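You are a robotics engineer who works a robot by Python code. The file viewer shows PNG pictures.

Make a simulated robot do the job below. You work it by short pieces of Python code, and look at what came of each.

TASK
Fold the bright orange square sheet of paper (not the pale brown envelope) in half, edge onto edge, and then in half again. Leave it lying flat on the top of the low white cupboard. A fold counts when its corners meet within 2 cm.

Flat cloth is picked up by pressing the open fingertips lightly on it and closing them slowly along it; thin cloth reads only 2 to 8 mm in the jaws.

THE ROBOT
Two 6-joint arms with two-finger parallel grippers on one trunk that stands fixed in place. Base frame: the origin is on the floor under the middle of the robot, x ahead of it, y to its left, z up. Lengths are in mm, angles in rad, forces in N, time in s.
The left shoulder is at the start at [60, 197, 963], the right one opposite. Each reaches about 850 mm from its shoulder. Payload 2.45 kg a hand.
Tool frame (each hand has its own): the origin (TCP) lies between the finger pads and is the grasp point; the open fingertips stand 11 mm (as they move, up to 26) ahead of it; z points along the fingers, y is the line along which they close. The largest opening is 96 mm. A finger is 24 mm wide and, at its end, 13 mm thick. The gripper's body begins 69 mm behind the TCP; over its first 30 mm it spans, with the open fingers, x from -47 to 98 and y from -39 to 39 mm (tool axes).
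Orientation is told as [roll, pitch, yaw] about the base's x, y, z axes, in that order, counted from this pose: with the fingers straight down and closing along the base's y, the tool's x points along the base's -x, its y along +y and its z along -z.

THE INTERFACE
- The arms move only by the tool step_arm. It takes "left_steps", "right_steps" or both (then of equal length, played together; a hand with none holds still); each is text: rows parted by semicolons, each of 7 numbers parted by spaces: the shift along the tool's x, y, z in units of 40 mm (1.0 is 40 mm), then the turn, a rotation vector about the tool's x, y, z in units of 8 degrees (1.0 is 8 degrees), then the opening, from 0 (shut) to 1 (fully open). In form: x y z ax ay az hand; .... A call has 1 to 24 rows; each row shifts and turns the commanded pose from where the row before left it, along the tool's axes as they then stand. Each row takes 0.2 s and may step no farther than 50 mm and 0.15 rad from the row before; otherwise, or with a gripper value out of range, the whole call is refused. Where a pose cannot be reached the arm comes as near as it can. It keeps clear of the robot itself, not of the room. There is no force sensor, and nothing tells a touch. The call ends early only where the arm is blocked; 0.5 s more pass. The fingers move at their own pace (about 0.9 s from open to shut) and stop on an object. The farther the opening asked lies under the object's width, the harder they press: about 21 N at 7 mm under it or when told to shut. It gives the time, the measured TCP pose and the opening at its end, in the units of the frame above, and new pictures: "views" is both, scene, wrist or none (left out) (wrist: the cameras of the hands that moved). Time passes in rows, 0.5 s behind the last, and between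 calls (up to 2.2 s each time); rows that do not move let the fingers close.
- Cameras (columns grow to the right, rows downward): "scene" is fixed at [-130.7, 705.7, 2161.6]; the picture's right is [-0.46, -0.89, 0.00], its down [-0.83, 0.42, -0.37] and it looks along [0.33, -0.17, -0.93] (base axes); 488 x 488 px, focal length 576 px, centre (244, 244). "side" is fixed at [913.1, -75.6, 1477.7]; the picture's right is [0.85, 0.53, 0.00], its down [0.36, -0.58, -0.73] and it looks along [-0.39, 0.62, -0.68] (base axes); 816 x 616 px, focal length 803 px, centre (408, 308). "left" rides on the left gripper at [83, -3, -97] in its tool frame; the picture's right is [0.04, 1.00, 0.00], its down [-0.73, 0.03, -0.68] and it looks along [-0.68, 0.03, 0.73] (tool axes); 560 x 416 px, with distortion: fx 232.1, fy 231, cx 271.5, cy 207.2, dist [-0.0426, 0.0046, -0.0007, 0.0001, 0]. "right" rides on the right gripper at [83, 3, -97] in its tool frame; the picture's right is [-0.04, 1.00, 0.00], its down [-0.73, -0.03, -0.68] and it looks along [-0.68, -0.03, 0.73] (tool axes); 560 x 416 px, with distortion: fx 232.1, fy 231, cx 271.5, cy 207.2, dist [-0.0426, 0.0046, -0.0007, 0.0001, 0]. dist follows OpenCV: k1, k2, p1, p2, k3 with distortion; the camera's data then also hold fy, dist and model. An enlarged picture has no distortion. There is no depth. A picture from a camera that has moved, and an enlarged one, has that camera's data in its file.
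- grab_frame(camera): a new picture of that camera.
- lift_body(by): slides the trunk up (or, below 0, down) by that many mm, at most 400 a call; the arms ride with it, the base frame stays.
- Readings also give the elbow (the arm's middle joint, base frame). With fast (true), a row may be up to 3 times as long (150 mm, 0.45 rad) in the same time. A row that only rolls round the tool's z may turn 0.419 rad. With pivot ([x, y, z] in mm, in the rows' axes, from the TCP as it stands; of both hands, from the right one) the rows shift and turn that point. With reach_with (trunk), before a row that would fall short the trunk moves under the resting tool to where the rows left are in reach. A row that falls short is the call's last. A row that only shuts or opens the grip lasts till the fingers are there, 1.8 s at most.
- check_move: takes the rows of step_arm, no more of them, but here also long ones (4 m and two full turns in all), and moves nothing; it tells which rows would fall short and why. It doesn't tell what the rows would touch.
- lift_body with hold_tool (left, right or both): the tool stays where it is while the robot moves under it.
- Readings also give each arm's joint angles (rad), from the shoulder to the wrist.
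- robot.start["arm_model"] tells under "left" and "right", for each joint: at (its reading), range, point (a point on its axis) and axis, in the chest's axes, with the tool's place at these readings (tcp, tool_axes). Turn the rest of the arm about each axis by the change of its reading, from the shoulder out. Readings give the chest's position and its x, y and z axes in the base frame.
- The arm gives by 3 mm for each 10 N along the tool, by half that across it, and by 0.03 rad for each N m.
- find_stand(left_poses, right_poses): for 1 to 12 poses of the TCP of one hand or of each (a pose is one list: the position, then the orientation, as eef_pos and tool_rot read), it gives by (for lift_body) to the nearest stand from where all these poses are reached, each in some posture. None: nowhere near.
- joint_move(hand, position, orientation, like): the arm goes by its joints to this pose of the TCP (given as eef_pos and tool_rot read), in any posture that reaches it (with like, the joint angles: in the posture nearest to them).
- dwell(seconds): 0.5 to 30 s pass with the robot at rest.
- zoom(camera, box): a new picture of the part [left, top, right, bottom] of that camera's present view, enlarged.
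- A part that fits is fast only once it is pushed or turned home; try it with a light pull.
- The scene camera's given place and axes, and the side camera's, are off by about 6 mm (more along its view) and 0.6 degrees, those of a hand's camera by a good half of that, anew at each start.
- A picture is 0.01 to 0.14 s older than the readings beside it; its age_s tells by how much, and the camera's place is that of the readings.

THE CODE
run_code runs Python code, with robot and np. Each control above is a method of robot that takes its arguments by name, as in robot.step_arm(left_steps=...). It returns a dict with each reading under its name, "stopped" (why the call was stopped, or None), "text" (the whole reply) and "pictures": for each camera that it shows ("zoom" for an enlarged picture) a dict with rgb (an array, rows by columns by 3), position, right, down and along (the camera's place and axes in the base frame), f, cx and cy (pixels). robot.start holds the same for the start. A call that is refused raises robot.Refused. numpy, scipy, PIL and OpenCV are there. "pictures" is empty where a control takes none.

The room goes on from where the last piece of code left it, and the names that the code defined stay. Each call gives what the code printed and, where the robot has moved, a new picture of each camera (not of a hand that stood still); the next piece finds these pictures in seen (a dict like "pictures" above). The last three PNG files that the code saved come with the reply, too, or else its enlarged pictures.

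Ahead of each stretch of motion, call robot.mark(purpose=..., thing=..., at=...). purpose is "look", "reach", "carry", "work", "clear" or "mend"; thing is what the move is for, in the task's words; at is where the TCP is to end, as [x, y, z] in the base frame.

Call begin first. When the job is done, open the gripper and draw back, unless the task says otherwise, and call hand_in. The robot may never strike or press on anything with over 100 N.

Request:
begin()

```text
The code runs in /workdir/runs/start0.
time: 0.0
left_eef_pos: [319.6, 418.7, 977.8]
left_tool_rot: [0.001, 0.0, 0.0]
left_gripper_width: 96.0
left_joint angles: [0.45, -0.098, 0.0, 1.918, -0.34, 1.185, -0.342]
left_elbow: [63.6, 316.0, 1277.5]
right_eef_pos: [512.1, 90.8, 966.0]
right_tool_rot: [-0.001, 0.0, 0.003]
right_gripper_width: 96.0
right_joint angles: [-0.656, 0.93, 0.0, 0.969, -0.278, 1.466, 0.716]
right_elbow: [287.2, -88.9, 1184.1]
trunk travel left (down, up): [-438.0, 152.0]
chest position: [1.0, 0.5, 962.0]
chest axes: [[1.0, 0.0004, -0.0005], [-0.0004, 1.0, 0.0], [0.0005, 0.0, 1.0]]
at 0 s; pictures: scene, right, left, side
```

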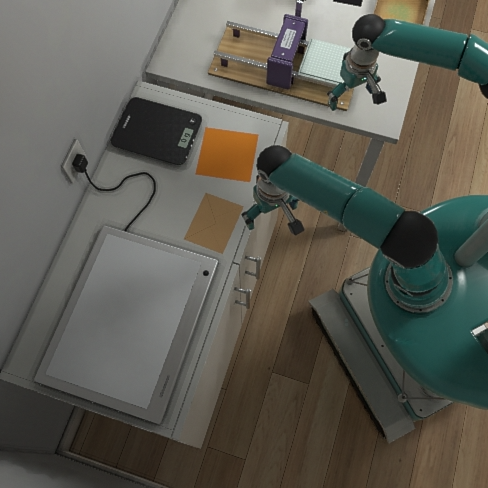

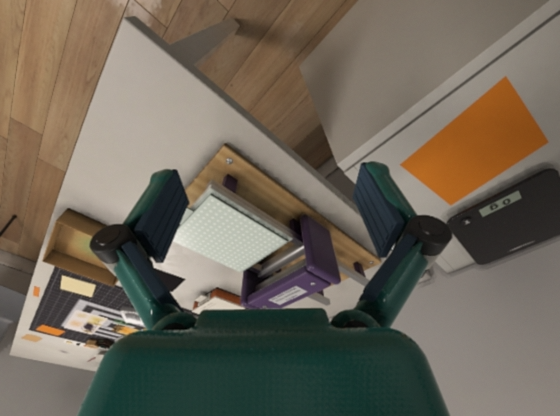

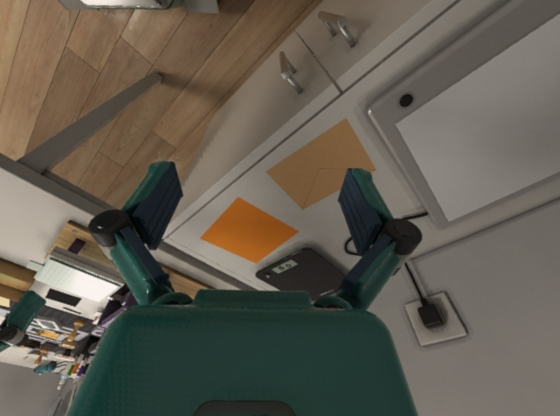

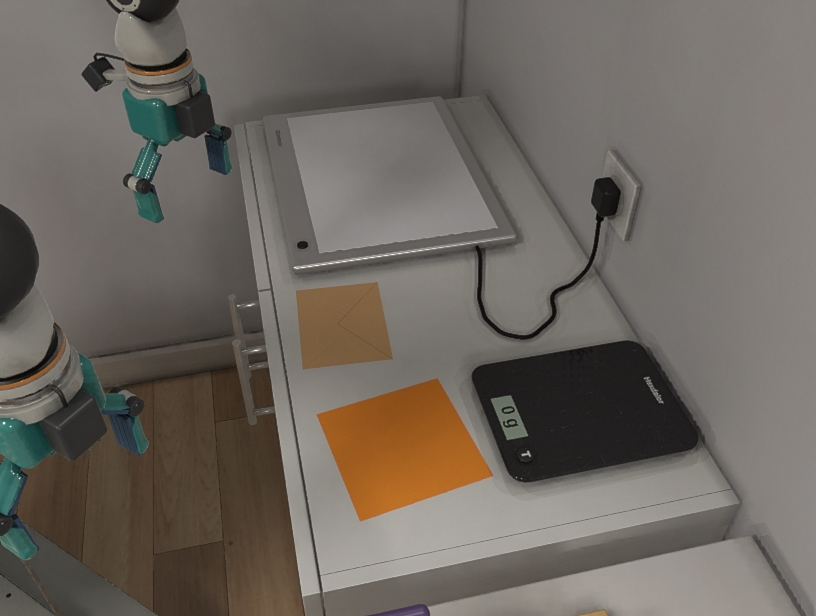

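```python
import json
print(robot.start.keys())
for k,v in robot.start.items():
    if k not in ('pictures','text'): print(k, v)
for k,p in robot.start['pictures'].items():
    print(k,{a:b for a,b in p.items() if a!='rgb'})
z1=robot.zoom(camera='side',box=[280,350,520,560])
z2=robot.zoom(camera='scene',box=[170,100,300,230])
z3=robot.zoom(camera='left',box=[180,170,320,290])
```

```text
dict_keys(['stopped', 'text', 'time', 'left_eef_pos', 'left_tool_rot', 'left_gripper_width', 'left_joint angles', 'left_elbow', 'right_eef_pos', 'right_tool_rot', 'right_gripper_width', 'right_joint angles', 'right_elbow', 'trunk travel left (down, up)', 'chest position', 'chest axes', 'pictures', 'arm_model'])
stopped None
time 0.0
left_eef_pos [319.6, 418.7, 977.8]
left_tool_rot [0.001, 0.0, 0.0]
left_gripper_width 96.0
left_joint angles [0.45, -0.098, 0.0, 1.918, -0.34, 1.185, -0.342]
left_elbow [63.6, 316.0, 1277.5]
right_eef_pos [512.1, 90.8, 966.0]
right_tool_rot [-0.001, 0.0, 0.003]
right_gripper_width 96.0
right_joint angles [-0.656, 0.93, 0.0, 0.969, -0.278, 1.466, 0.716]
right_elbow [287.2, -88.9, 1184.1]
trunk travel left (down, up) [-438.0, 152.0]
chest position [1.0, 0.5, 962.0]
chest axes [[1.0, 0.0004, -0.0005], [-0.0004, 1.0, 0.0], [0.0005, 0.0, 1.0]]
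arm_model {'left': {'at': [0.45064, -0.09791, 0.0, 1.91812, -0.33982, 1.18473, -0.34278], 'range': [[-2.25147, 2.25147], [-1.46608, 2.05949], [0.0, 0.0], [0.03491, 2.56563], [-2.86234, 2.86234], [-2.00713, 2.00713], [-3.00197, 3.00197]], 'point': [[59.6, 142.9, -147.0], [59.5, 197.2, 1.5], [50.6, 227.4, 96.9], [61.7, 313.6, 317.4], [149.2, 357.5, 314.1], [318.4, 417.9, 241.1], [318.4, 418.0, 171.1]], 'axis': [[-0.0005, 0.3429, 0.9394], [-0.4354, 0.8456, -0.3089], [0.0, 0.0, 0.0], [-0.4354, 0.8456, -0.3089], [-0.8725, -0.3118, 0.3761], [-0.3366, 0.9417, 0.0], [-0.0004, -0.0001, 1.0]], 'slides': [False, False, False, False, False, False, False], 'tcp': [318.5, 418.0, 19.5], 'tool_axes': [[-1.0, -0.0005, -0.0004], [-0.0005, 1.0, 0.0001], [0.0004, 0.0001, -1.0]]}, 'right': {'at': [-0.65607, 0.93061, 0.0, 0.96866, -0.27663, 1.46555, 0.71576], 'range': [[-2.25147, 2.25147], [-1.46608, 2.05949], [0.0, 0.0], [0.03491, 2.56563], [-2.86234, 2.86234], [-2.00713, 2.00713], [-3.00197, 3.00197]], 'point': [[59.6, -143.0, -147.0], [59.5, -197.2, 1.5], [123.3, -171.7, 74.8], [289.0, -90.1, 223.4], [366.5, -35.4, 247.8], [511.9, 91.2, 227.5], [512.0, 91.2, 157.5]], 'axis': [[0.0005, 0.3429, -0.9394], [-0.6102, 0.7443, 0.2714], [0.0, 0.0, 0.0], [-0.6102, 0.7443, 0.2714], [0.7501, 0.653, -0.1046], [-0.6567, 0.7542, -0.0002], [0.0005, 0.0002, -1.0]], 'slides': [False, False, False, False, False, False, False], 'tcp': [512.0, 91.3, 5.9], 'tool_axes': [[-1.0, -0.0006, -0.0005], [-0.0006, 1.0, 0.0002], [0.0005, 0.0002, -1.0]]}}
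scene {'position': array([-130.7,  705.7, 2161.6]), 'right': array([-0.4561, -0.8899,  0.    ]), 'down': array([-0.8268,  0.4238, -0.3698]), 'along': array([ 0.3291, -0.1687, -0.9291]), 'f': 575.6, 'cx': 244.0, 'cy': 244.0, 'age_s': 0.018}
right {'position': array([ 429.7,   95.1, 1062. ]), 'right': array([0.0378, 0.9993, 0.0012]), 'down': array([ 0.7349, -0.0286,  0.6775]), 'along': array([ 0.6771, -0.0248, -0.7355]), 'f': 232.1, 'cx': 271.5, 'cy': 207.2, 'fy': 231.0, 'dist': array([-0.0426,  0.0046, -0.0007,  0.0001,  0.    ]), 'model': 'radial', 'age_s': 0.048}
left {'position': array([ 236.3,  415. , 1076. ]), 'right': array([-4.030e-02,  9.992e-01,  4.000e-04]), 'down': array([0.7336, 0.0293, 0.6789]), 'along': array([ 0.6783,  0.0276, -0.7342]), 'f': 232.1, 'cx': 271.5, 'cy': 207.2, 'fy': 231.0, 'dist': array([-0.0426,  0.0046, -0.0007,  0.0001,  0.    ]), 'model': 'radial', 'age_s': 0.049}
side {'position': array([ 913.1,  -75.6, 1477.7]), 'right': array([0.8465, 0.5323, 0.    ]), 'down': array([ 0.3637, -0.5784, -0.7302]), 'along': array([-0.3887,  0.6182, -0.6832]), 'f': 803.2, 'cx': 408.0, 'cy': 308.0, 'age_s': 0.033}
at 0 s; pictures: 002_zoom.png, 003_zoom.png, 004_zoom.png
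```

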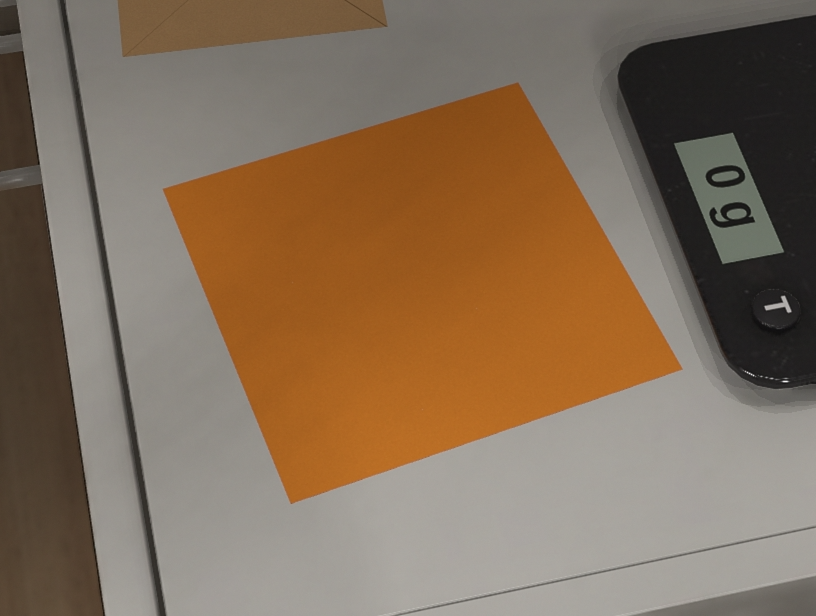

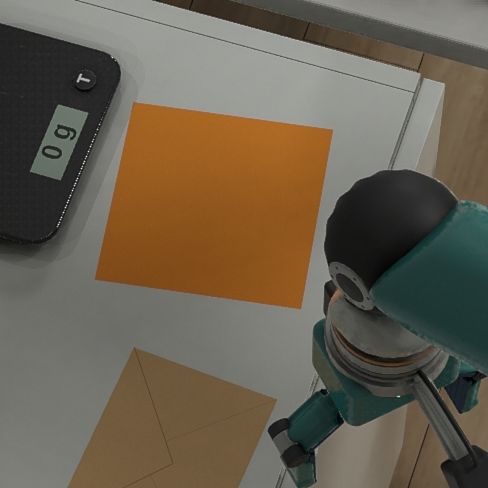

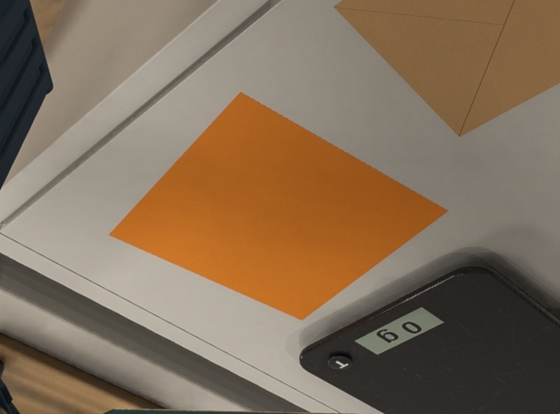

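```python
import cv2
from PIL import Image
from scipy.spatial.transform import Rotation as Rot
np.set_printoptions(precision=2,suppress=True,linewidth=160)
def ray(p,u,v):
    if 'dist' in p and p.get('dist') is not None and np.any(p['dist']):
        K=np.array([[p['f'],0,p['cx']],[0,p.get('fy',p['f']),p['cy']],[0,0,1]])
        x,y=cv2.undistortPoints(np.array([[[u,v]]],float),K,np.array(p['dist']))[0,0]
    else:
        x,y=(u-p['cx'])/p['f'],(v-p['cy'])/p.get('fy',p['f'])
    d=x*np.array(p['right'])+y*np.array(p['down'])+np.array(p['along'])
    return np.array(p['position'],float),d/np.linalg.norm(d)
def onz(p,u,v,z):
    o,d=ray(p,u,v); return o+d*(z-o[2])/d[2]
def proj(p,X):
    X=np.atleast_2d(X)-np.array(p['position'])
    c=np.stack([X@p['right'],X@p['down'],X@p['along']],1)
    K=np.array([[p['f'],0,p['cx']],[0,p.get('fy',p['f']),p['cy']],[0,0,1]])
    dist=np.array(p['dist']) if p.get('dist') is not None else np.zeros(5)
    return cv2.projectPoints(c,np.zeros(3),np.zeros(3),K,dist)[0][:,0]
def tri(rs):
    A=np.zeros((3,3));b=np.zeros(3)
    for o,d in rs:
        M=np.eye(3)-np.outer(d,d);A+=M;b+=M@o
    X=np.linalg.solve(A,b)
    return X,[np.linalg.norm(np.cross(X-o,d)) for o,d in rs]
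def omask(rgb):
    hsv=cv2.cvtColor(np.ascontiguousarray(rgb).astype(np.uint8),cv2.COLOR_RGB2HSV)
    return ((hsv[...,0]>5)&(hsv[...,0]<22)&(hsv[...,1]>175)&(hsv[...,2]>60)).astype(np.uint8)
def quad(rgb):
    m=omask(rgb)
    m=cv2.morphologyEx(m,cv2.MORPH_OPEN,np.ones((3,3)))
    cs,_=cv2.findContours(m,cv2.RETR_EXTERNAL,cv2.CHAIN_APPROX_NONE)
    c=max(cs,key=cv2.contourArea)
    ap=cv2.approxPolyDP(c,0.03*cv2.arcLength(c,True),True)[:,0].astype(float)
    pts=c[:,0].astype(float)
    lines=[]
    n=len(ap)
    for i in range(n):
        a,b=ap[i],ap[(i+1)%n];t=(b-a)/np.linalg.norm(b-a);nn=np.array([-t[1],t[0]])
        s=(pts-a)@t/np.linalg.norm(b-a);dd=(pts-a)@nn
        q=pts[(s>.1)&(s<.9)&(abs(dd)<6)]
        l=cv2.fitLine(q.astype(np.float32),cv2.DIST_L2,0,.01,.01)[:,0];lines.append(l)
    out=[]
    for i in range(n):
        l1,l2=lines[i-1],lines[i]
        s=np.linalg.solve(np.array([l1[:2],-l2[:2]]).T,l2[2:]-l1[2:])
        out.append(l1[2:]+s[0]*l1[:2])
    return np.array(out)+0.5
z4=robot.zoom(camera='right',box=[380,60,560,220])
Z={'side':z1,'scene':z2,'left':z3,'right':z4}
Z={k:v['pictures']['zoom'] for k,v in Z.items()}
Q={}
for k,p in Z.items():
    q=quad(p['rgb']);
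    P=np.array([onz(p,*u,720) for u in q])
    c=P.mean(0);o=np.argsort(np.arctan2(P[:,1]-c[1],P[:,0]-c[0]))
    Q[k]=q[o];print(k,q[o],P[o],{a:b for a,b in p.items() if a!='rgb'})
for i in range(4):
    print(tri([ray(Z[k],*Q[k][i]) for k in Z]))
    print('  hands',tri([ray(Z[k],*Q[k][i]) for k in ('left','right')]))
    print('  fixed',tri([ray(Z[k],*Q[k][i]) for k in ('side','scene')]))
```

```text
side [[164.52 189.89]
 [291.61 501.98]
 [680.74 368.44]
 [517.58  84.07]] [[489.41 391.52 720.  ]
 [617.22 298.61 720.  ]
 [710.66 426.6  720.  ]
 [582.85 519.22 720.  ]] {'position': array([ 913.1,  -75.6, 1477.7]), 'right': array([0.85, 0.53, 0.  ]), 'down': array([ 0.36, -0.58, -0.73]), 'along': array([-0.39,  0.62, -0.68]), 'f': 2356.0, 'cx': 431.5, 'cy': -123.2, 'age_s': 0.033}
scene [[299.78 307.41]
 [331.4  131.06]
 [134.6  103.92]
 [ 96.42 278.35]] [[540.   343.36 720.  ]
 [665.63 250.72 720.  ]
 [757.58 376.04 720.  ]
 [631.9  468.59 720.  ]] {'position': array([-130.7,  705.7, 2161.6]), 'right': array([-0.46, -0.89,  0.  ]), 'down': array([-0.83,  0.42, -0.37]), 'along': array([ 0.33, -0.17, -0.93]), 'f': 2160.6, 'cx': 277.8, 'cy': 540.6, 'age_s': 0.018}
left [[240.76  93.63]
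 [110.9  234.34]
 [301.87 318.95]
 [446.21 211.07]] [[540.59 360.16 720.  ]
 [674.37 261.38 720.  ]
 [773.77 395.19 720.  ]
 [640.33 494.28 720.  ]] {'position': array([ 236.3,  415. , 1076. ]), 'right': array([-0.04,  1.  ,  0.  ]), 'down': array([0.73, 0.03, 0.68]), 'along': array([ 0.68,  0.03, -0.73]), 'f': 787.5, 'cx': 354.2, 'cy': 127.5, 'age_s': 0.049}
right [[395.01  49.12]
 [116.82 277.03]
 [243.51 375.08]
 [506.57 214.65]] [[513.66 412.51 720.  ]
 [653.11 311.21 720.  ]
 [753.21 449.17 720.  ]
 [614.66 551.38 720.  ]] {'position': array([ 429.7,   95.1, 1062. ]), 'right': array([0.04, 1.  , 0.  ]), 'down': array([ 0.73, -0.03,  0.68]), 'along': array([ 0.68, -0.02, -0.74]), 'f': 555.2, 'cx': -196.1, 'cy': 380.0, 'age_s': 0.048}
(array([509.08, 363.72, 766.62]), [np.float64(5.623325310174351), np.float64(11.281767394443943), np.float64(7.003215777959229), np.float64(8.454223388702184)])
  hands (array([501.25, 367.75, 767.32]), [np.float64(0.9217757270104363), np.float64(0.9217757270105131)])
  fixed (array([517.26, 357.87, 771.89]), [np.float64(2.0110782313316493), np.float64(2.011078231331605)])
(array([630.52, 276.31, 764.55]), [np.float64(3.9259509408362474), np.float64(13.405340079387823), np.float64(7.1755756921140454), np.float64(9.376239147204956)])
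  hands (array([621.41, 281.08, 765.32]), [np.float64(1.912316918761832), np.float64(1.912316918761861)])
  fixed (array([637.13, 269.68, 774.66]), [np.float64(2.3862765391798613), np.float64(2.3862765391796654)])
(array([718.56, 396.33, 764.85]), [np.float64(4.073115583236268), np.float64(13.032594831215993), np.float64(6.981222624636638), np.float64(10.06600656020319)])
  hands (array([706.14, 398.27, 767.07]), [np.float64(1.9730915596075917), np.float64(1.9730915596075218)])
  fixed (array([724.66, 389.27, 774.92]), [np.float64(1.0864747773527452), np.float64(1.0864747773527)])
(array([597.2 , 483.49, 766.39]), [np.float64(5.446341155701776), np.float64(11.098291183278178), np.float64(6.464503671806243), np.float64(9.445944842515003)])
  hands (array([586.7 , 484.04, 769.07]), [np.float64(1.4354855847194274), np.float64(1.435485584719333)])
  fixed (array([605.05, 477.67, 772.  ]), [np.float64(0.8174952687547229), np.float64(0.8174952687547387)])
at 0 s; pictures: 005_zoom.png
```

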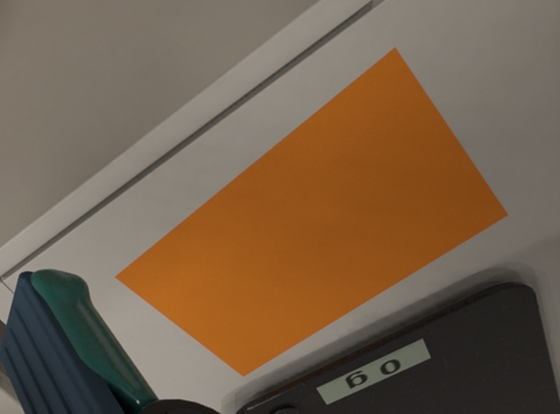

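```python
a=robot.zoom(camera='side',box=[60,30,280,240])
b=robot.zoom(camera='side',box=[0,330,200,580])
c=robot.zoom(camera='side',box=[240,480,420,616])
```

```text
at 0 s; pictures: 006_zoom.png, 007_zoom.png, 008_zoom.png
```

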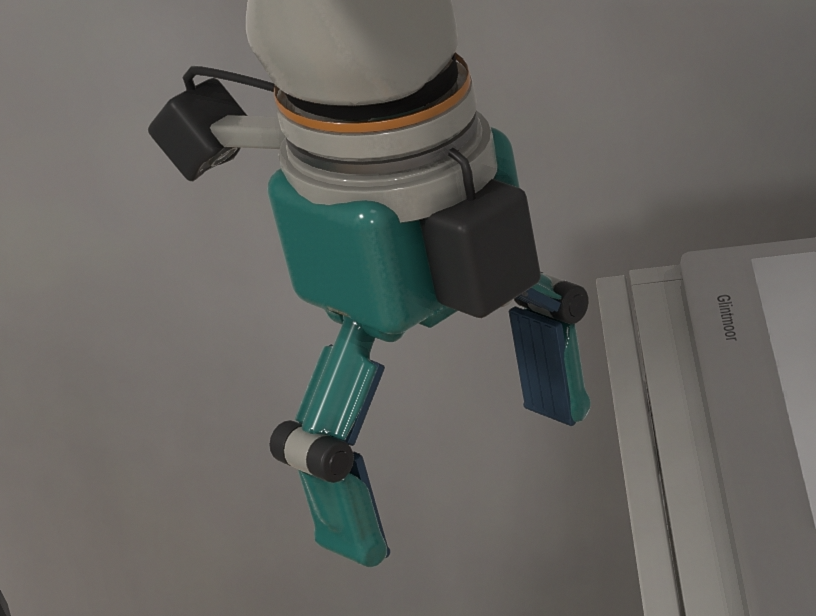

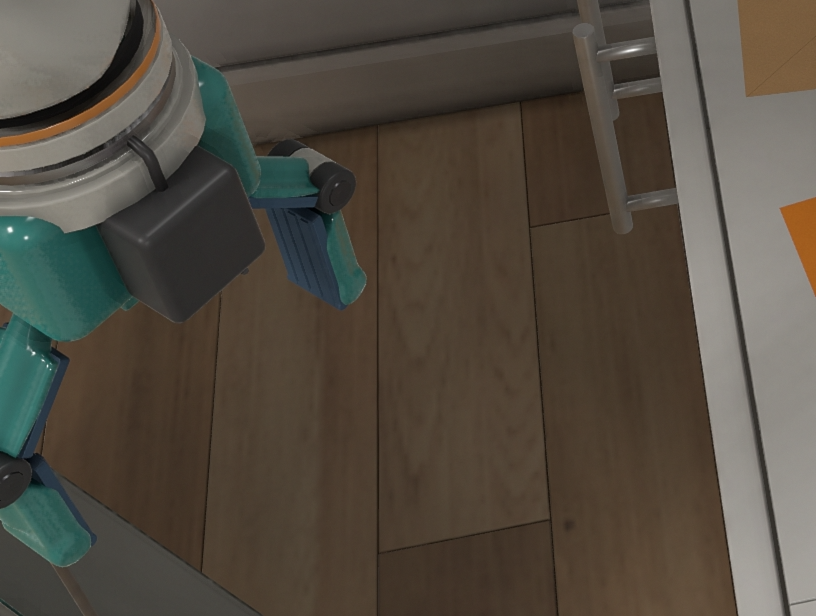

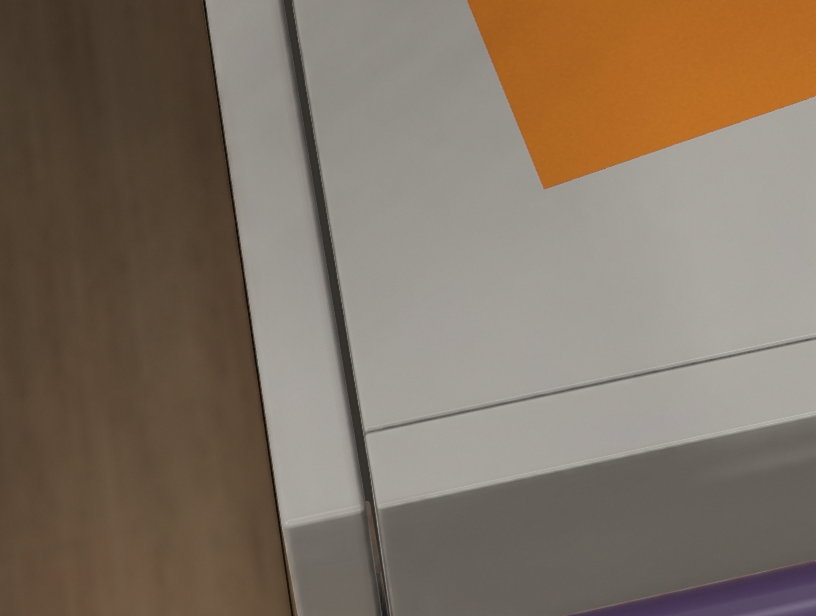

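```python
d=robot.zoom(camera='left',box=[60,130,280,310])
e=robot.zoom(camera='right',box=[280,40,560,280])
f=robot.zoom(camera='scene',box=[100,60,340,300])
```

```text
at 0 s; pictures: 009_zoom.png, 010_zoom.png, 011_zoom.png
```

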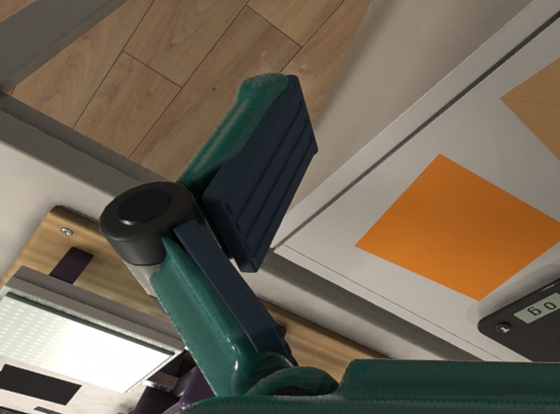

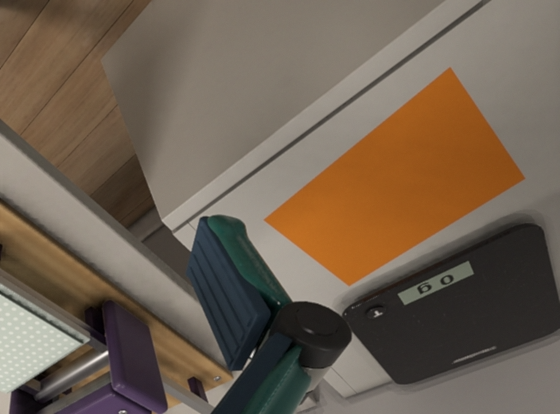

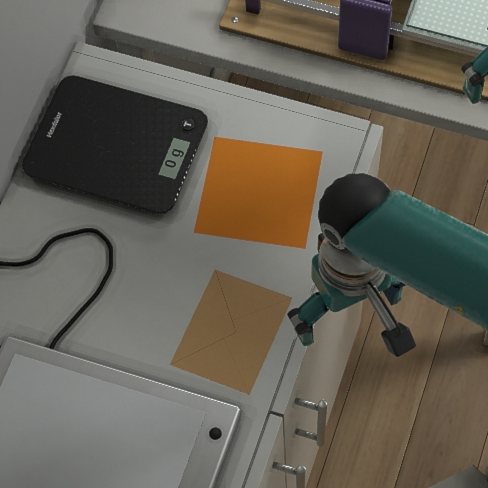

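```python
zs={}
zs['side_env']=robot.zoom(camera='side',box=[270,260,430,380])['pictures']['zoom']
zs['scene_env']=robot.zoom(camera='scene',box=[170,180,260,270])['pictures']['zoom']
zs['left_env']=robot.zoom(camera='left',box=[250,100,400,220])['pictures']['zoom']
```

```text
at 0 s; pictures: 012_zoom.png, 013_zoom.png, 014_zoom.png
```

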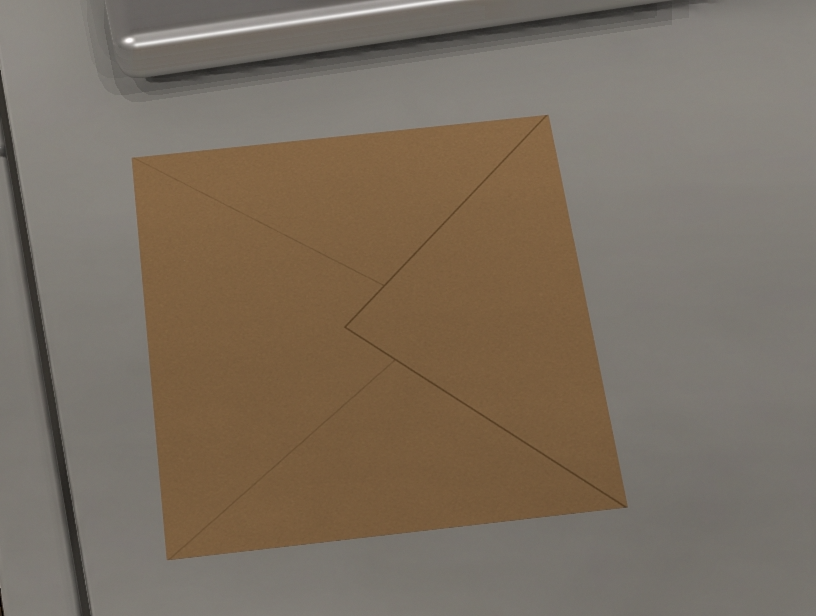

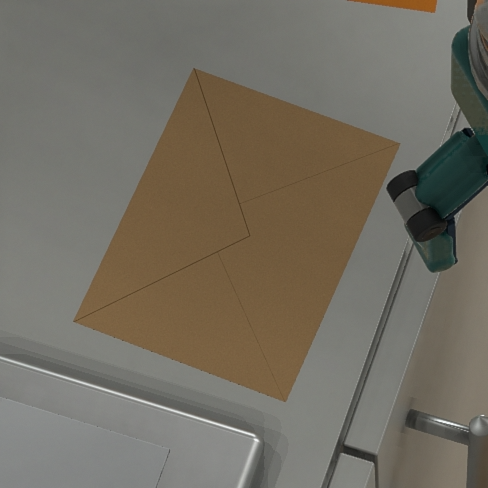

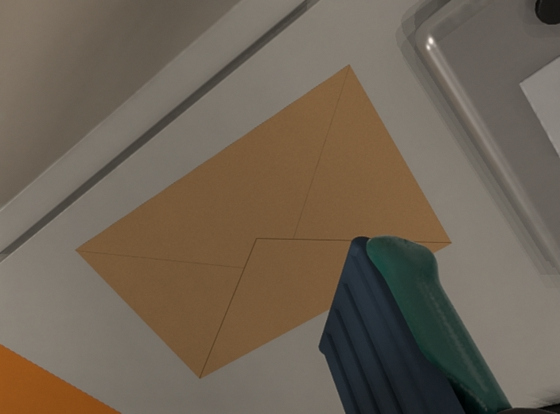

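```python
zs['side_lf']=robot.zoom(camera='side',box=[110,110,250,230])['pictures']['zoom']
zs['scene_rf']=robot.zoom(camera='scene',box=[310,40,400,130])['pictures']['zoom']
zs['scene_lf']=robot.zoom(camera='scene',box=[225,165,315,255])['pictures']['zoom']
```

```text
at 0 s; pictures: 015_zoom.png, 016_zoom.png, 017_zoom.png
```

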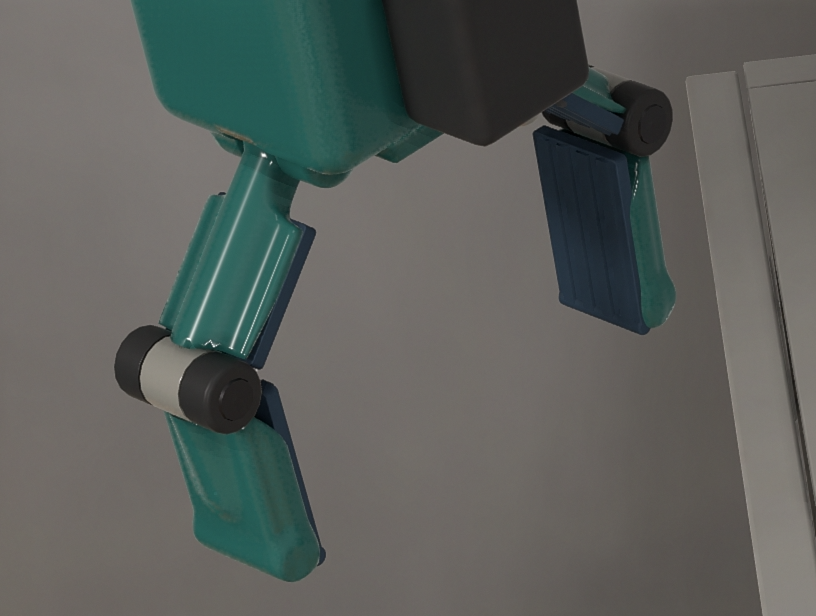

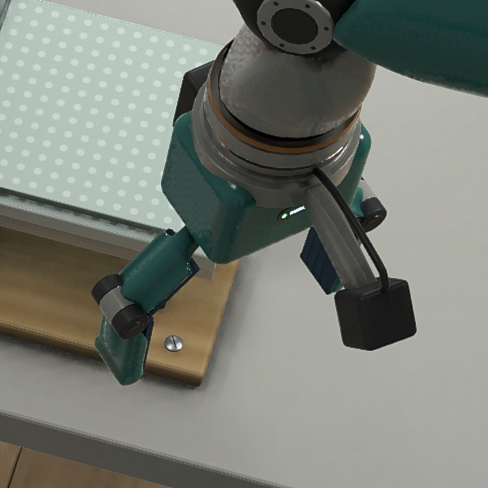

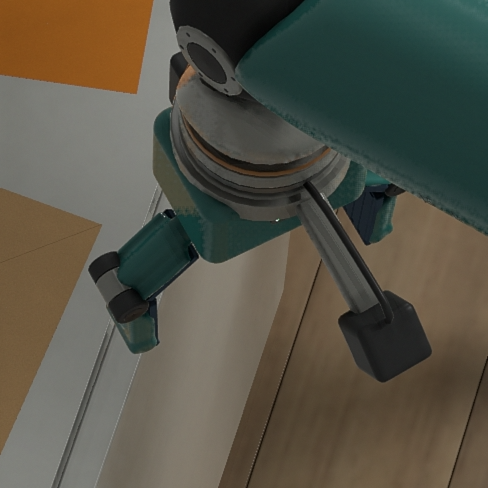

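```python
from scipy.optimize import least_squares
R0=np.diag([-1.,1,-1])
def toolR(rpy): return Rot.from_euler('xyz',rpy).as_matrix()@R0
def rpy_of(R): return Rot.from_matrix(R@R0.T).as_euler('xyz')
def pose(r,h): return np.array(r[h+'_eef_pos'],float),toolR(r[h+'_tool_rot'])
S=robot.start
obs=[] # (cam, pic, uv, name, sigma_px)
for k in Z:
    for i in range(4): obs.append((k,Z[k],Q[k][i],'s%d'%i,1.0))
for k,pts in {'side':[(167,559),(627,507),(548,115),(132,158),(345,327)],'scene':[(400,143),(194,68),(73,321),(287,401),(250,236)],'left':[(76,250),(201,378),(452,242),(350,64),(256,238)]}.items():
    for i,u in enumerate(pts): obs.append((k,zs[k+'_env'],np.array(u,float),'e%d'%i,1.2))
# scale display corners
for k,pts in {'side':[(674,143),(733,133),(784,251),(722,264)],'scene':[(30,172),(58,179),(89,112),(58,104)],'left':[(419,308),(444,322),(378,354),(355,339)],'right':[(424,339),(431,358),(327,404),(317,386)]}.items():
    for i,u in enumerate(pts): obs.append((k,Z[k],np.array(u,float),'d%d'%i,1.5))
names=sorted(set(o[3] for o in obs))
X0={n:tri([ray(o[1],*o[2]) for o in obs if o[3]==n])[0] for n in names}
cams=['side','scene','left','right']
def corr(p,c):
    q=dict(p);Rm=Rot.from_rotvec(c[3:]).as_matrix()
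    B=np.array([p['right'],p['down'],p['along']]).T
    q['position']=np.array(p['position'])+B@c[:3]
    B2=B@Rm
    q['right'],q['down'],q['along']=B2.T
    return q
pL,RL=pose(S,'left');pR,RR=pose(S,'right')
# pad tip corners: tool (±w, ±48, 11)
known=[('side',zs['side_lf'],(646,335),pL+RL@[-11,48,11],4),('side',zs['side_lf'],(560,302),pL+RL@[11,48,11],4),('side',zs['side_lf'],(324,564),pL+RL@[-11,-48,11],4),
('scene',zs['scene_lf'],(158,345),pL+RL@[11,48,11],3),('scene',zs['scene_lf'],(368,246),pL+RL@[11,-48,11],3),('scene',zs['scene_rf'],(143,378),pR+RR@[11,48,11],3),('scene',zs['scene_rf'],(331,294),pR+RR@[11,-48,11],3),
('left',zs['left_env'],(355,238),pL+RL@[11,48,11],4),('left',zs['left_env'],(319,349),pL+RL@[-11,48,11],4),
('left',d['pictures']['zoom'],(297,75),pL+RL@[11,-48,11],4),('left',d['pictures']['zoom'],(318,151),pL+RL@[-11,-48,11],4),
('right',e['pictures']['zoom'],(201,217),pR+RR@[11,48,11],3),('right',e['pictures']['zoom'],(187,274),pR+RR@[-11,48,11],3)]
for k in known: print(k[0],k[2],proj(k[1],k[3]))
def res(x,usek=True):
    C={k:x[6*i:6*i+6] for i,k in enumerate(cams)}
    zt=x[24];P={n:x[25+3*i:28+3*i] for i,n in enumerate(names)}
    r=[]
    for k,p,u,n,s in obs: r+=list((proj(corr(p,C[k]),P[n])[0]-u)/s)
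    if usek:
        for k,p,u,X,s in known: r+=list((proj(corr(p,C[k]),X)[0]-u)/s)
    for k in cams:
        sp,sa=(4,.007) if k in('side','scene') else (2.5,.006)
        r+=list(C[k][:3]/[sp,sp,sp*2])+list(C[k][3:]/sa)
    for n in names:
        if n[0] in 'se': r.append((P[n][2]-zt)/.4)
    return np.array(r)
x0=np.r_[np.zeros(24),767,np.concatenate([X0[n] for n in names])]
for usek in (False,True):
    so=least_squares(res,x0,args=(usek,),x_scale='jac');x=so.x
    cov=np.linalg.inv(so.jac.T@so.jac)
    print('cost',so.cost,'z',x[24],np.sqrt(cov[24,24]))
    CC={k:x[6*i:6*i+6] for i,k in enumerate(cams)}
    for k in cams: print(k,CC[k][:3],np.degrees(CC[k][3:]))
    PP={n:x[25+3*i:28+3*i] for i,n in enumerate(names)}
    for n in names: print(n,PP[n])
    print([np.linalg.norm(PP['s%d'%i]-PP['s%d'%((i+1)%4)]) for i in range(4)],np.linalg.norm(PP['e0']-PP['e1']),np.linalg.norm(PP['e2']-PP['e1']))
```

```text
side (646, 335) [[652.92 325.95]]
side (560, 302) [[578.   296.48]]
side (324, 564) [[341.02 547.11]]
scene (158, 345) [[132.67 373.75]]
scene (368, 246) [[335.64 277.67]]
scene (143, 378) [[116.22 413.17]]
scene (331, 294) [[295.65 332.24]]
left (355, 238) [[386.94 252.66]]
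left (319, 349) [[352.33 351.21]]
left (297, 75) [[325.13  87.2 ]]
left (318, 151) [[341.57 154.  ]]
right (201, 217) [[192.01 225.6 ]]
right (187, 274) [[180.01 274.73]]
cost 722.3470675382985 z 761.7034095043725 3.2544587784458026
side [-0.79  1.16  1.16] [ 0.31 -0.08  0.15]
scene [-0.09  1.99  5.46] [-0.48 -0.25 -0.1 ]
left [ 1.68  0.96 -5.  ] [-0.15  0.18 -0.22]
right [-1.55  0.37  3.44] [-0.22 -0.25  0.13]
d0 [674.24 484.18 779.59]
d1 [686.06 493.9  781.51]
d2 [728.17 451.72 781.63]
d3 [716.23 442.31 778.32]
e0 [450.28 416.61 761.78]
e1 [533.48 488.97 761.59]
e2 [437.66 598.56 761.58]
e3 [354.42 525.9  761.76]
e4 [439.48 503.57 761.65]
s0 [507.66 368.76 761.81]
s1 [628.85 280.37 761.67]
s2 [717.38 401.11 761.67]
s3 [596.31 489.49 761.82]
[np.float64(149.99704261413044), np.float64(149.71408937536802), np.float64(149.89789209915745), np.float64(149.77970301871767)] 110.26517460031793 145.57433830965903
cost 738.9684588315234 z 758.7162060876124 1.06850976585314
side [0.65 1.1  3.51] [0.23 0.11 0.07]
scene [-3.29  1.02 10.68] [-0.51 -0.31 -0.06]
left [5.61 1.16 0.53] [-0.2   0.12 -0.2 ]
right [0.72 0.15 8.61] [-0.2  -0.07  0.25]
d0 [677.54 487.77 776.78]
d1 [689.35 497.47 778.75]
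d2 [731.43 455.31 778.82]
d3 [719.5  445.91 775.46]
e0 [453.75 420.16 758.77]
e1 [536.93 492.53 758.64]
e2 [441.38 602.01 758.61]
e3 [358.2  529.36 758.73]
e4 [443.07 507.08 758.66]
s0 [511.01 372.34 758.76]
s1 [632.02 283.9  758.64]
s2 [720.65 404.73 758.71]
s3 [599.64 493.14 758.91]
[np.float64(149.88225923097306), np.float64(149.84633757060666), np.float64(149.86672714532108), np.float64(149.82176557525978)] 110.24836385388998 145.30696809451092
at 0 s; pictures: none, as the robot has not moved
```

```python
r=res(x,True)
for i,o in enumerate(obs): print(o[0],o[3],r[2*i:2*i+2])
for j,k in enumerate(known): print(k[0],k[2],r[2*len(obs)+2*j:2*len(obs)+2*j+2])
```

```text
side s0 [0.26 0.12]
side s1 [ 0.21 -0.07]
side s2 [-0.44  0.47]
side s3 [-0.19  0.16]
scene s0 [0.16 0.55]
scene s1 [-0.09 -0.24]
scene s2 [-0.64 -0.5 ]
scene s3 [-0.34  0.16]
left s0 [-0.29 -0.01]
left s1 [-0.61  0.12]
left s2 [ 0.1  -0.11]
left s3 [ 0.42 -0.29]
right s0 [0.11 0.11]
right s1 [ 0.28 -0.37]
right s2 [0.6  0.12]
right s3 [-0.39  0.03]
side e0 [ 0.2  -0.05]
side e1 [ 0.05 -0.25]
side e2 [ 0.29 -0.14]
side e3 [-0.15 -0.04]
side e4 [-0.13  0.04]
scene e0 [-0.16  0.28]
scene e1 [-0.21  0.14]
scene e2 [ 0.95 -0.04]
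scene e3 [-0.66 -0.01]
scene e4 [ 0.18 -0.57]
left e0 [-0.55 -0.17]
left e1 [-0.7   0.09]
left e2 [0.45 0.21]
left e3 [-0.39 -0.16]
left e4 [ 0.6  -0.12]
side d0 [ 6.94 -1.14]
side d1 [-6.4   0.75]
side d2 [-6.94  1.49]
side d3 [ 6.96 -1.07]
scene d0 [16.81  5.01]
scene d1 [-14.6   -5.42]
scene d2 [-16.55  -5.26]
scene d3 [16.62  6.64]
left d0 [4.82 0.43]
left d1 [-3.36 -0.25]
left d2 [-3.74 -0.12]
left d3 [3.27 0.69]
right d0 [0.48 1.01]
right d1 [-1.02 -1.4 ]
right d2 [-0.89 -0.6 ]
right d3 [1.2  1.42]
side (646, 335) [-2.    0.25]
side (560, 302) [0.71 1.14]
side (324, 564) [ 0.06 -1.58]
scene (158, 345) [ 0.04 -0.55]
scene (368, 246) [-1.68  0.2 ]
scene (143, 378) [ 1.11 -0.46]
scene (331, 294) [-1.01  0.23]
left (355, 238) [-0.46  1.34]
left (319, 349) [ 0.59 -1.52]
left (297, 75) [0.97 1.12]
left (318, 151) [ 0.42 -0.94]
right (201, 217) [-0.32  0.5 ]
right (187, 274) [-0.16 -0.82]
at 0 s; pictures: none, as the robot has not moved
```

```python
fix={'d0':(58,179),'d1':(30,172),'d2':(58,104),'d3':(89,112)}
obs=[(k,p,np.array(fix[n],float) if (k=='scene' and n in fix) else u,n,s) for k,p,u,n,s in obs]
for usek in (False,True):
    so=least_squares(res,x0,args=(usek,),x_scale='jac');x=so.x
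    cov=np.linalg.inv(so.jac.T@so.jac)
    print('cost',so.cost,'z',x[24],np.sqrt(cov[24,24]))
    CC={k:x[6*i:6*i+6] for i,k in enumerate(cams)}
    for k in cams: print(k,CC[k][:3],np.degrees(CC[k][3:]))
    PP={n:x[25+3*i:28+3*i] for i,n in enumerate(names)}
    for n in names: print(n,PP[n])
    print([np.linalg.norm(PP['s%d'%i]-PP['s%d'%((i+1)%4)]) for i in range(4)])
ZT=x[24]
pc=corr(c['pictures']['zoom'],CC['side'])
for nm,u in {'door corner':(284,527),'door edge':(204,0),'top corner':(378,508),'top edge':(295,0),'right edge':(816,412),'door inner':(362,510)}.items(): print(nm,onz(pc,*u,ZT))
ps=corr(S['pictures']['side'],CC['side'])
for nm,u in {'door far':(234,125),'back right':(737,501),'back left':(487,92),'scale fl':(472,372),'scale fr':(516,480),'pad corner':(294,273)}.items(): print(nm,onz(ps,*u,ZT))
pe=corr(e['pictures']['zoom'],CC['right'])
print('door corner tri',tri([ray(pc,284,527),ray(pe,161,221),ray(corr(Z['scene'],CC['scene']),444,83)]))
print('door inner tri',tri([ray(pc,362,510),ray(corr(Z['scene'],CC['scene']),423,78)]))
```

```text
cost 11.680910424182509 z 760.9782200087361 3.258088828174691
side [-1.04  0.25 -0.5 ] [ 0.23 -0.03  0.12]
scene [-0.58  2.31  6.37] [-0.47 -0.25 -0.11]
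left [ 1.58  1.   -4.55] [-0.14  0.23 -0.22]
right [-1.72  0.28  4.08] [-0.24 -0.23  0.13]
d0 [672.56 481.01 780.25]
d1 [689.28 498.25 779.38]
d2 [731.6  456.11 779.53]
d3 [714.47 439.06 778.89]
e0 [450.74 416.86 761.07]
e1 [534.06 489.38 760.87]
e2 [438.19 599.04 760.86]
e3 [354.85 526.23 761.04]
e4 [439.97 503.93 760.94]
s0 [508.17 368.98 761.09]
s1 [629.48 280.53 760.91]
s2 [718.2  401.52 760.91]
s3 [596.95 489.95 761.09]
[np.float64(150.1344724314916), np.float64(150.03792864573242), np.float64(150.07590917998024), np.float64(150.04997335982057)]
cost 27.43517184465277 z 758.3175221664985 1.0707263827455136
side [0.31 0.26 2.03] [0.17 0.15 0.06]
scene [-3.23  1.11 10.96] [-0.5  -0.32 -0.06]
left [5.57 1.18 0.6 ] [-0.19  0.13 -0.21]
right [0.7  0.07 8.63] [-0.23 -0.1   0.24]
d0 [675.54 484.25 777.76]
d1 [692.27 501.48 776.91]
d2 [734.54 459.36 777.03]
d3 [717.4  442.31 776.36]
e0 [453.93 420.18 758.38]
e1 [537.22 492.65 758.24]
e2 [441.64 602.2  758.21]
e3 [358.36 529.47 758.34]
e4 [443.29 507.18 758.28]
s0 [511.22 372.32 758.38]
s1 [632.32 283.81 758.23]
s2 [721.13 404.81 758.29]
s3 [599.98 493.27 758.5 ]
[np.float64(150.00304350846508), np.float64(150.09208780057574), np.float64(150.00397813680348), np.float64(150.0233972301929)]
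door corner [632.13 187.61 758.32]
door edge [535.78 282.38 758.32]
top corner [646.26 201.44 758.32]
top edge [553.94 293.75 758.32]
right edge [712.78 268.89 758.32]
door inner [643.68 199.3  758.32]
door far [  0.64 815.74 758.32]
back right [951.75 512.01 758.32]
back left [ 317.37 1154.4   758.32]
scale fl [629.95 525.21 758.32]
scale fr [744.63 413.17 758.32]
pad corner [333.74 557.11 758.32]
door corner tri (array([631.46, 188.06, 755.91]), [np.float64(0.4495166253287939), np.float64(0.7032439569289036), np.float64(0.44560345381824185)])
door inner tri (array([642.86, 200.26, 755.98]), [np.float64(0.08625065896652387), np.float64(0.08625065896647646)])
at 0 s; pictures: none, as the robot has not moved
```

```python
O=np.array([631.0,186.5,0]);ang=np.arctan2(187.61-815.74,632.13-0.64)
U=np.array([np.cos(ang),np.sin(ang),0]);V=np.array([-np.sin(ang),np.cos(ang),0]);W=np.array([0,0,1.])
O=np.array([632.13,187.61,0]);ZT=759.0
BC=np.array([U,V,W]).T
def c2b(p): return O+BC@np.array(p,float)+[0,0,ZT]
def b2c(p): return (np.array(p,float)-O-[0,0,ZT])@BC
print(np.degrees(ang))
for n in names: print(n,b2c(PP[n]))
print('shoulders',b2c([60,197,963]),b2c([60,-197,963]),'hands',b2c(pL),b2c(pR))
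# knuckle geometry
ps_lf=corr(zs['side_lf'],CC['side'])
def tool_ray(p,u,P,R):
    o,dd=ray(p,*u);return R.T@(o-P),R.T@dd
pl=corr(d['pictures']['zoom'],CC['left'])
o1,d1=tool_ray(ps_lf,(235,398),pL,RL);o2,d2=tool_ray(pl,(145,207),pL,RL)
m=np.array([-1,1,1])
print('knuckle',tri([(o1*m,d1*m),(o2,d2)]))
o1,d1=tool_ray(ps_lf,(650,122),pL,RL);m=np.array([-1,-1,1])
print('knuckle',tri([(o1*m,d1*m),(o2,d2)]))
def onx(p,u,xv):
    o,dd=tool_ray(p,u,pL,RL);return o+dd*(xv-o[0])/dd[0]
for nm,u in {'pad tip':(646,335),'pad base':(622,157),'back tip':(676,295),'green tip':(657,328),'back base':(650,160),'knuckle':(650,122)}.items(): print(nm,onx(ps_lf,u,-11))
# handles, side table
pb=corr(b['pictures']['zoom'],CC['side']);pf=corr(f['pictures']['zoom'],CC['scene'])
print('handle top',b2c(tri([ray(pb,583,32),ray(pf,322,402)])[0]))
psc=corr(S['pictures']['scene'],CC['scene'])
pr=corr(S['pictures']['right'],CC['right'])
t=tri([ray(psc,399,139),ray(pr,126,17)]);print('table corner',b2c(t[0]),t)
print('table back',b2c(onz(psc,146,72,t[0][2])))
t=tri([ray(psc,347,110),ray(pr,226,144)]);print('board corner',b2c(t[0]),t)
```

```text
-44.84716552407752
d0 [-178.42  240.93   18.76]
d1 [-178.71  264.94   17.91]
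d2 [-119.03  264.89   18.03]
d3 [-119.16  240.71   17.36]
e0 [-290.35   39.22   -0.62]
e1 [-282.41  149.34   -0.76]
e2 [-427.43  159.6    -0.79]
e3 [-435.18   49.3    -0.66]
e4 [-359.25   93.4    -0.72]
s0 [-215.99   45.69   -0.62]
s1 [-67.7   68.34  -0.77]
s2 [-90.07 216.76  -0.71]
s3 [-238.35  194.04   -0.5 ]
shoulders [-412.26 -396.82  204.  ] [-134.4  -676.16  204.  ] hands [-384.55  -56.56  218.8 ] [ -16.83 -153.28  207.  ]
knuckle (array([ 13.26, -60.68, -36.29]), [np.float64(0.46157625489041254), np.float64(0.46157625489031306)])
knuckle (array([ 21.6 , -52.92, -43.54]), [np.float64(0.30506124419472785), np.float64(0.3050612441947617)])
pad tip [-11.    50.48  12.02]
pad base [-11.    52.85 -31.76]
back tip [-11.    61.4    7.66]
green tip [-11.    54.07  12.2 ]
back base [-11.    60.71 -26.99]
knuckle [-11.    62.62 -35.36]
handle top [-400.82  -37.76  -46.47]
table corner [  34.97 -306.8     0.7 ] (array([440.56, -54.57, 759.7 ]), [np.float64(3.3097571940748023), np.float64(3.3097571940746215)])
table back [ 34.93 445.78   0.7 ]
board corner [  72.96 -148.84   18.34] (array([578.89,  30.63, 777.34]), [np.float64(0.8140863578465427), np.float64(0.8140863578465247)])
at 0 s; pictures: none, as the robot has not moved
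```

```python
AM=robot.start['arm_model']
chest=np.array(S['chest position'])
def fk(h,q,full=False):
    m=AM[h];T=np.eye(4);pts=[]
    for i in range(7):
        p=np.array(m['point'][i]);pts.append((T@np.r_[p,1])[:3]+chest)
        ax=np.array(m['axis'][i])
        if not ax.any(): continue
        Rm=Rot.from_rotvec(ax/np.linalg.norm(ax)*(q[i]-m['at'][i])).as_matrix()
        A=np.eye(4);A[:3,:3]=Rm;A[:3,3]=p-Rm@p;T=T@A
    P=(T@np.r_[m['tcp'],1])[:3]+chest;R=T[:3,:3]@np.array(m['tool_axes']).T
    return (P,R,np.array(pts)) if full else (P,R)
def ik(h,P,R,q0):
    idx=[0,1,3,4,5,6];rg=np.array(AM[h]['range'])[idx]
    def f(x):
        q=np.zeros(7);q[idx]=x;p,r=fk(h,q)
        return np.r_[p-P,200*Rot.from_matrix(r@R.T).as_rotvec()]
    s=least_squares(f,np.clip(np.array(q0)[idx],rg[:,0]+1e-4,rg[:,1]-1e-4),bounds=(rg[:,0],rg[:,1]))
    q=np.zeros(7);q[idx]=s.x;return q,np.linalg.norm(s.fun)
def rv(ax,deg): return Rot.from_rotvec(np.array(ax,float)*np.radians(deg)).as_matrix()
def ab(phi):
    r=np.radians(phi);return U*np.cos(r)+V*np.sin(r),-U*np.sin(r)+V*np.cos(r)
def Rdown(phi,lean_a=0,lean_b=0):
    # fingers down, closing along b, camera toward -a; lean_a>0: top leans to +a ; lean_b>0: top leans to +b
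    a,b=ab(phi);R=np.array([-a,b,-W]).T
    return rv(a,-lean_b)@rv(b,lean_a)@R
def Rhor(phi,roll,tilt=0,cam=1):
    # fingers along b, tilted down by tilt; roll 0: camera to cam*a ; roll>0 turns the top to the left
    a,b=ab(phi);x=cam*a;z=b;R=np.array([x,np.cross(z,x),z]).T
    return rv(a,-tilt)@rv(b,-roll)@R
qL=np.array(S['left_joint angles']);qR=np.array(S['right_joint angles'])
for nm,p,R in [('hold0',(-231,150,20),Rdown(8.6,3)),('hold1',(-220,118,20),Rdown(-18,3)),('crease far',(-145,110,22),Rdown(-18)),('crease far2',(-137,136,22),Rdown(-18)),('rot',(-180,30,15),Rdown(72))]:
    q,er=ik('left',c2b(p),R,qL);print(nm,q,round(er,1),b2c(fk('left',q,True)[2][3]))
for cam in (1,-1):
    q=qR.copy()
    Rt=Rhor(-18,0,10,cam);w=Rot.from_matrix(Rt@RR.T).as_rotvec();print('cam',cam,np.degrees(np.linalg.norm(w)))
    for s in np.linspace(0,1,9)[1:]:
        q,er=ik('right',pR+(c2b((-140,-32,0))-pR)*s,Rot.from_rotvec(w*s).as_matrix()@RR,q);pts=fk('right',q,True)[2]
        print(' ',q,round(er,1),b2c(pts[3]),b2c(pts[5]))
    for roll in (45,90,135,180):
        t=np.radians(roll);a_,b_=ab(-18)
        q,er=ik('right',c2b((-140,-32,0))+a_*50*(np.cos(t)-1)+W*(50*np.sin(t)+15*roll/180),Rhor(-18,roll,10+roll/18,cam),q);pts=fk('right',q,True)[2]
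        print('  roll',roll,q,round(er,1),b2c(pts[3]),b2c(pts[5]))
```

```text
hold0 [ 0.41  0.92  0.    0.97 -0.4   1.17 -0.89] 0.0 [-342.89  -91.84  331.08]
hold1 [ 0.37  0.82  0.    1.21 -0.44  1.03 -1.24] 0.0 [-347.36 -106.13  362.97]
crease far [ 0.26  0.93  0.    1.04 -0.38  1.11 -1.2 ] 0.0 [-305.77 -107.33  341.16]
crease far2 [ 0.27  1.04  0.    0.78 -0.36  1.24 -1.26] 0.0 [-290.29  -99.01  305.8 ]
rot [ 0.25  0.69  0.    1.59 -0.47  0.83  0.54] 0.0 [-343.71 -134.94  405.75]
cam 1 132.77691384278063
  [-0.74  0.92  0.    1.14 -0.47  1.27  0.68] 0.0 [ -69.93 -437.93  434.18] [ -74.43 -152.88  398.17]
  [-0.81  0.94  0.    1.3  -0.69  1.1   0.71] 0.0 [ -91.8  -434.98  436.19] [-126.25 -160.34  359.03]
  [-0.88  0.97  0.    1.44 -0.98  0.96  0.81] 0.0 [-111.97 -428.46  432.11] [-169.35 -173.66  312.3 ]
  [-0.92  1.03  0.    1.55 -1.33  0.89  0.97] 0.0 [-129.82 -417.47  420.67] [-201.44 -190.45  259.72]
  [-0.94  1.12  0.    1.64 -1.71  0.9   1.16] 0.0 [-143.86 -402.18  400.79] [-221.12 -208.07  203.5 ]
  [-0.94  1.22  0.    1.69 -2.07  0.98  1.28] 0.0 [-151.59 -384.06  372.09] [-228.05 -223.77  146.18]
  [-0.9   1.33  0.    1.7  -2.39  1.11  1.3 ] 0.0 [-150.14 -365.87  335.62] [-222.92 -234.99   90.37]
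  [-0.83  1.45  0.    1.66 -2.69  1.22  1.23] 0.0 [-138.2  -351.07  294.18] [-207.44 -239.53   38.57]
  roll 45 [-0.89  1.34  0.    1.69 -2.6   1.11  0.39] 0.0 [-148.5 -364.4  332.3] [-220.82 -233.22   87.08]
  roll 90 [-0.98  1.32  0.    1.62 -2.46  1.01 -0.47] 0.0 [-173.85 -372.24  345.15] [-253.71 -220.14  114.79]
  roll 135 [-1.04  1.38  0.    1.51 -2.34  0.94 -1.33] 0.0 [-199.04 -370.85  332.2 ] [-286.43 -206.67  113.15]
  roll 180 [-1.06  1.46  0.    1.42 -2.29  0.9  -2.15] 0.0 [-210.28 -364.44  308.31] [-299.33 -199.21   90.73]
cam -1 98.49094484027353
  [-0.65  0.84  0.    1.25 -0.25  1.11  0.86] 0.0 [ -42.03 -460.44  446.54] [ -25.16 -177.54  399.08]
  [-0.65  0.79  0.    1.47 -0.26  0.76  1.02] 0.0 [ -40.55 -472.71  456.37] [ -38.16 -201.18  362.37]
  [-0.66  0.79  0.    1.65 -0.39  0.41  1.28] 0.0 [ -42.08 -473.59  457.63] [ -56.04 -222.29  318.98]
  [-0.67  0.83  0.    1.79 -1.49  0.15  2.51] 0.0 [ -47.46 -461.33  449.32] [ -78.63 -239.21  269.71]
  [-0.71  0.93  0.    1.73 -1.85  0.22  3.  ] 30.5 [ -63.14 -437.36  431.58] [-103.63 -221.44  246.36]
  [-0.76  1.04  0.    1.61 -1.72  0.29  3.  ] 67.9 [ -82.62 -412.41  408.08] [-129.36 -193.41  228.01]
  [-0.81  1.17  0.    1.44 -1.59  0.38  3.  ] 103.7 [-106.24 -387.4   376.36] [-159.   -162.44  205.53]
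  [-0.87  1.36  0.    1.18 -1.47  0.52  3.  ] 136.5 [-141.34 -361.33  325.18] [-202.15 -125.02  173.41]
  roll 45 [-0.97  1.33  0.    1.47 -2.11  0.87  3.  ] 64.5 [-172.85 -370.89  342.49] [-254.18 -184.87  139.13]
  roll 90 [-0.98  1.32  0.    1.62 -2.46  1.01  2.67] 0.0 [-173.73 -372.28  345.27] [-253.56 -220.14  114.94]
  roll 135 [-1.04  1.38  0.    1.51 -2.34  0.94  1.81] 0.0 [-199.02 -370.89  332.31] [-286.42 -206.61  113.35]
  roll 180 [-1.06  1.46  0.    1.42 -2.29  0.9   0.99] 0.0 [-210.36 -364.47  308.33] [-299.46 -199.12   90.86]
at 0 s; pictures: none, as the robot has not moved
```

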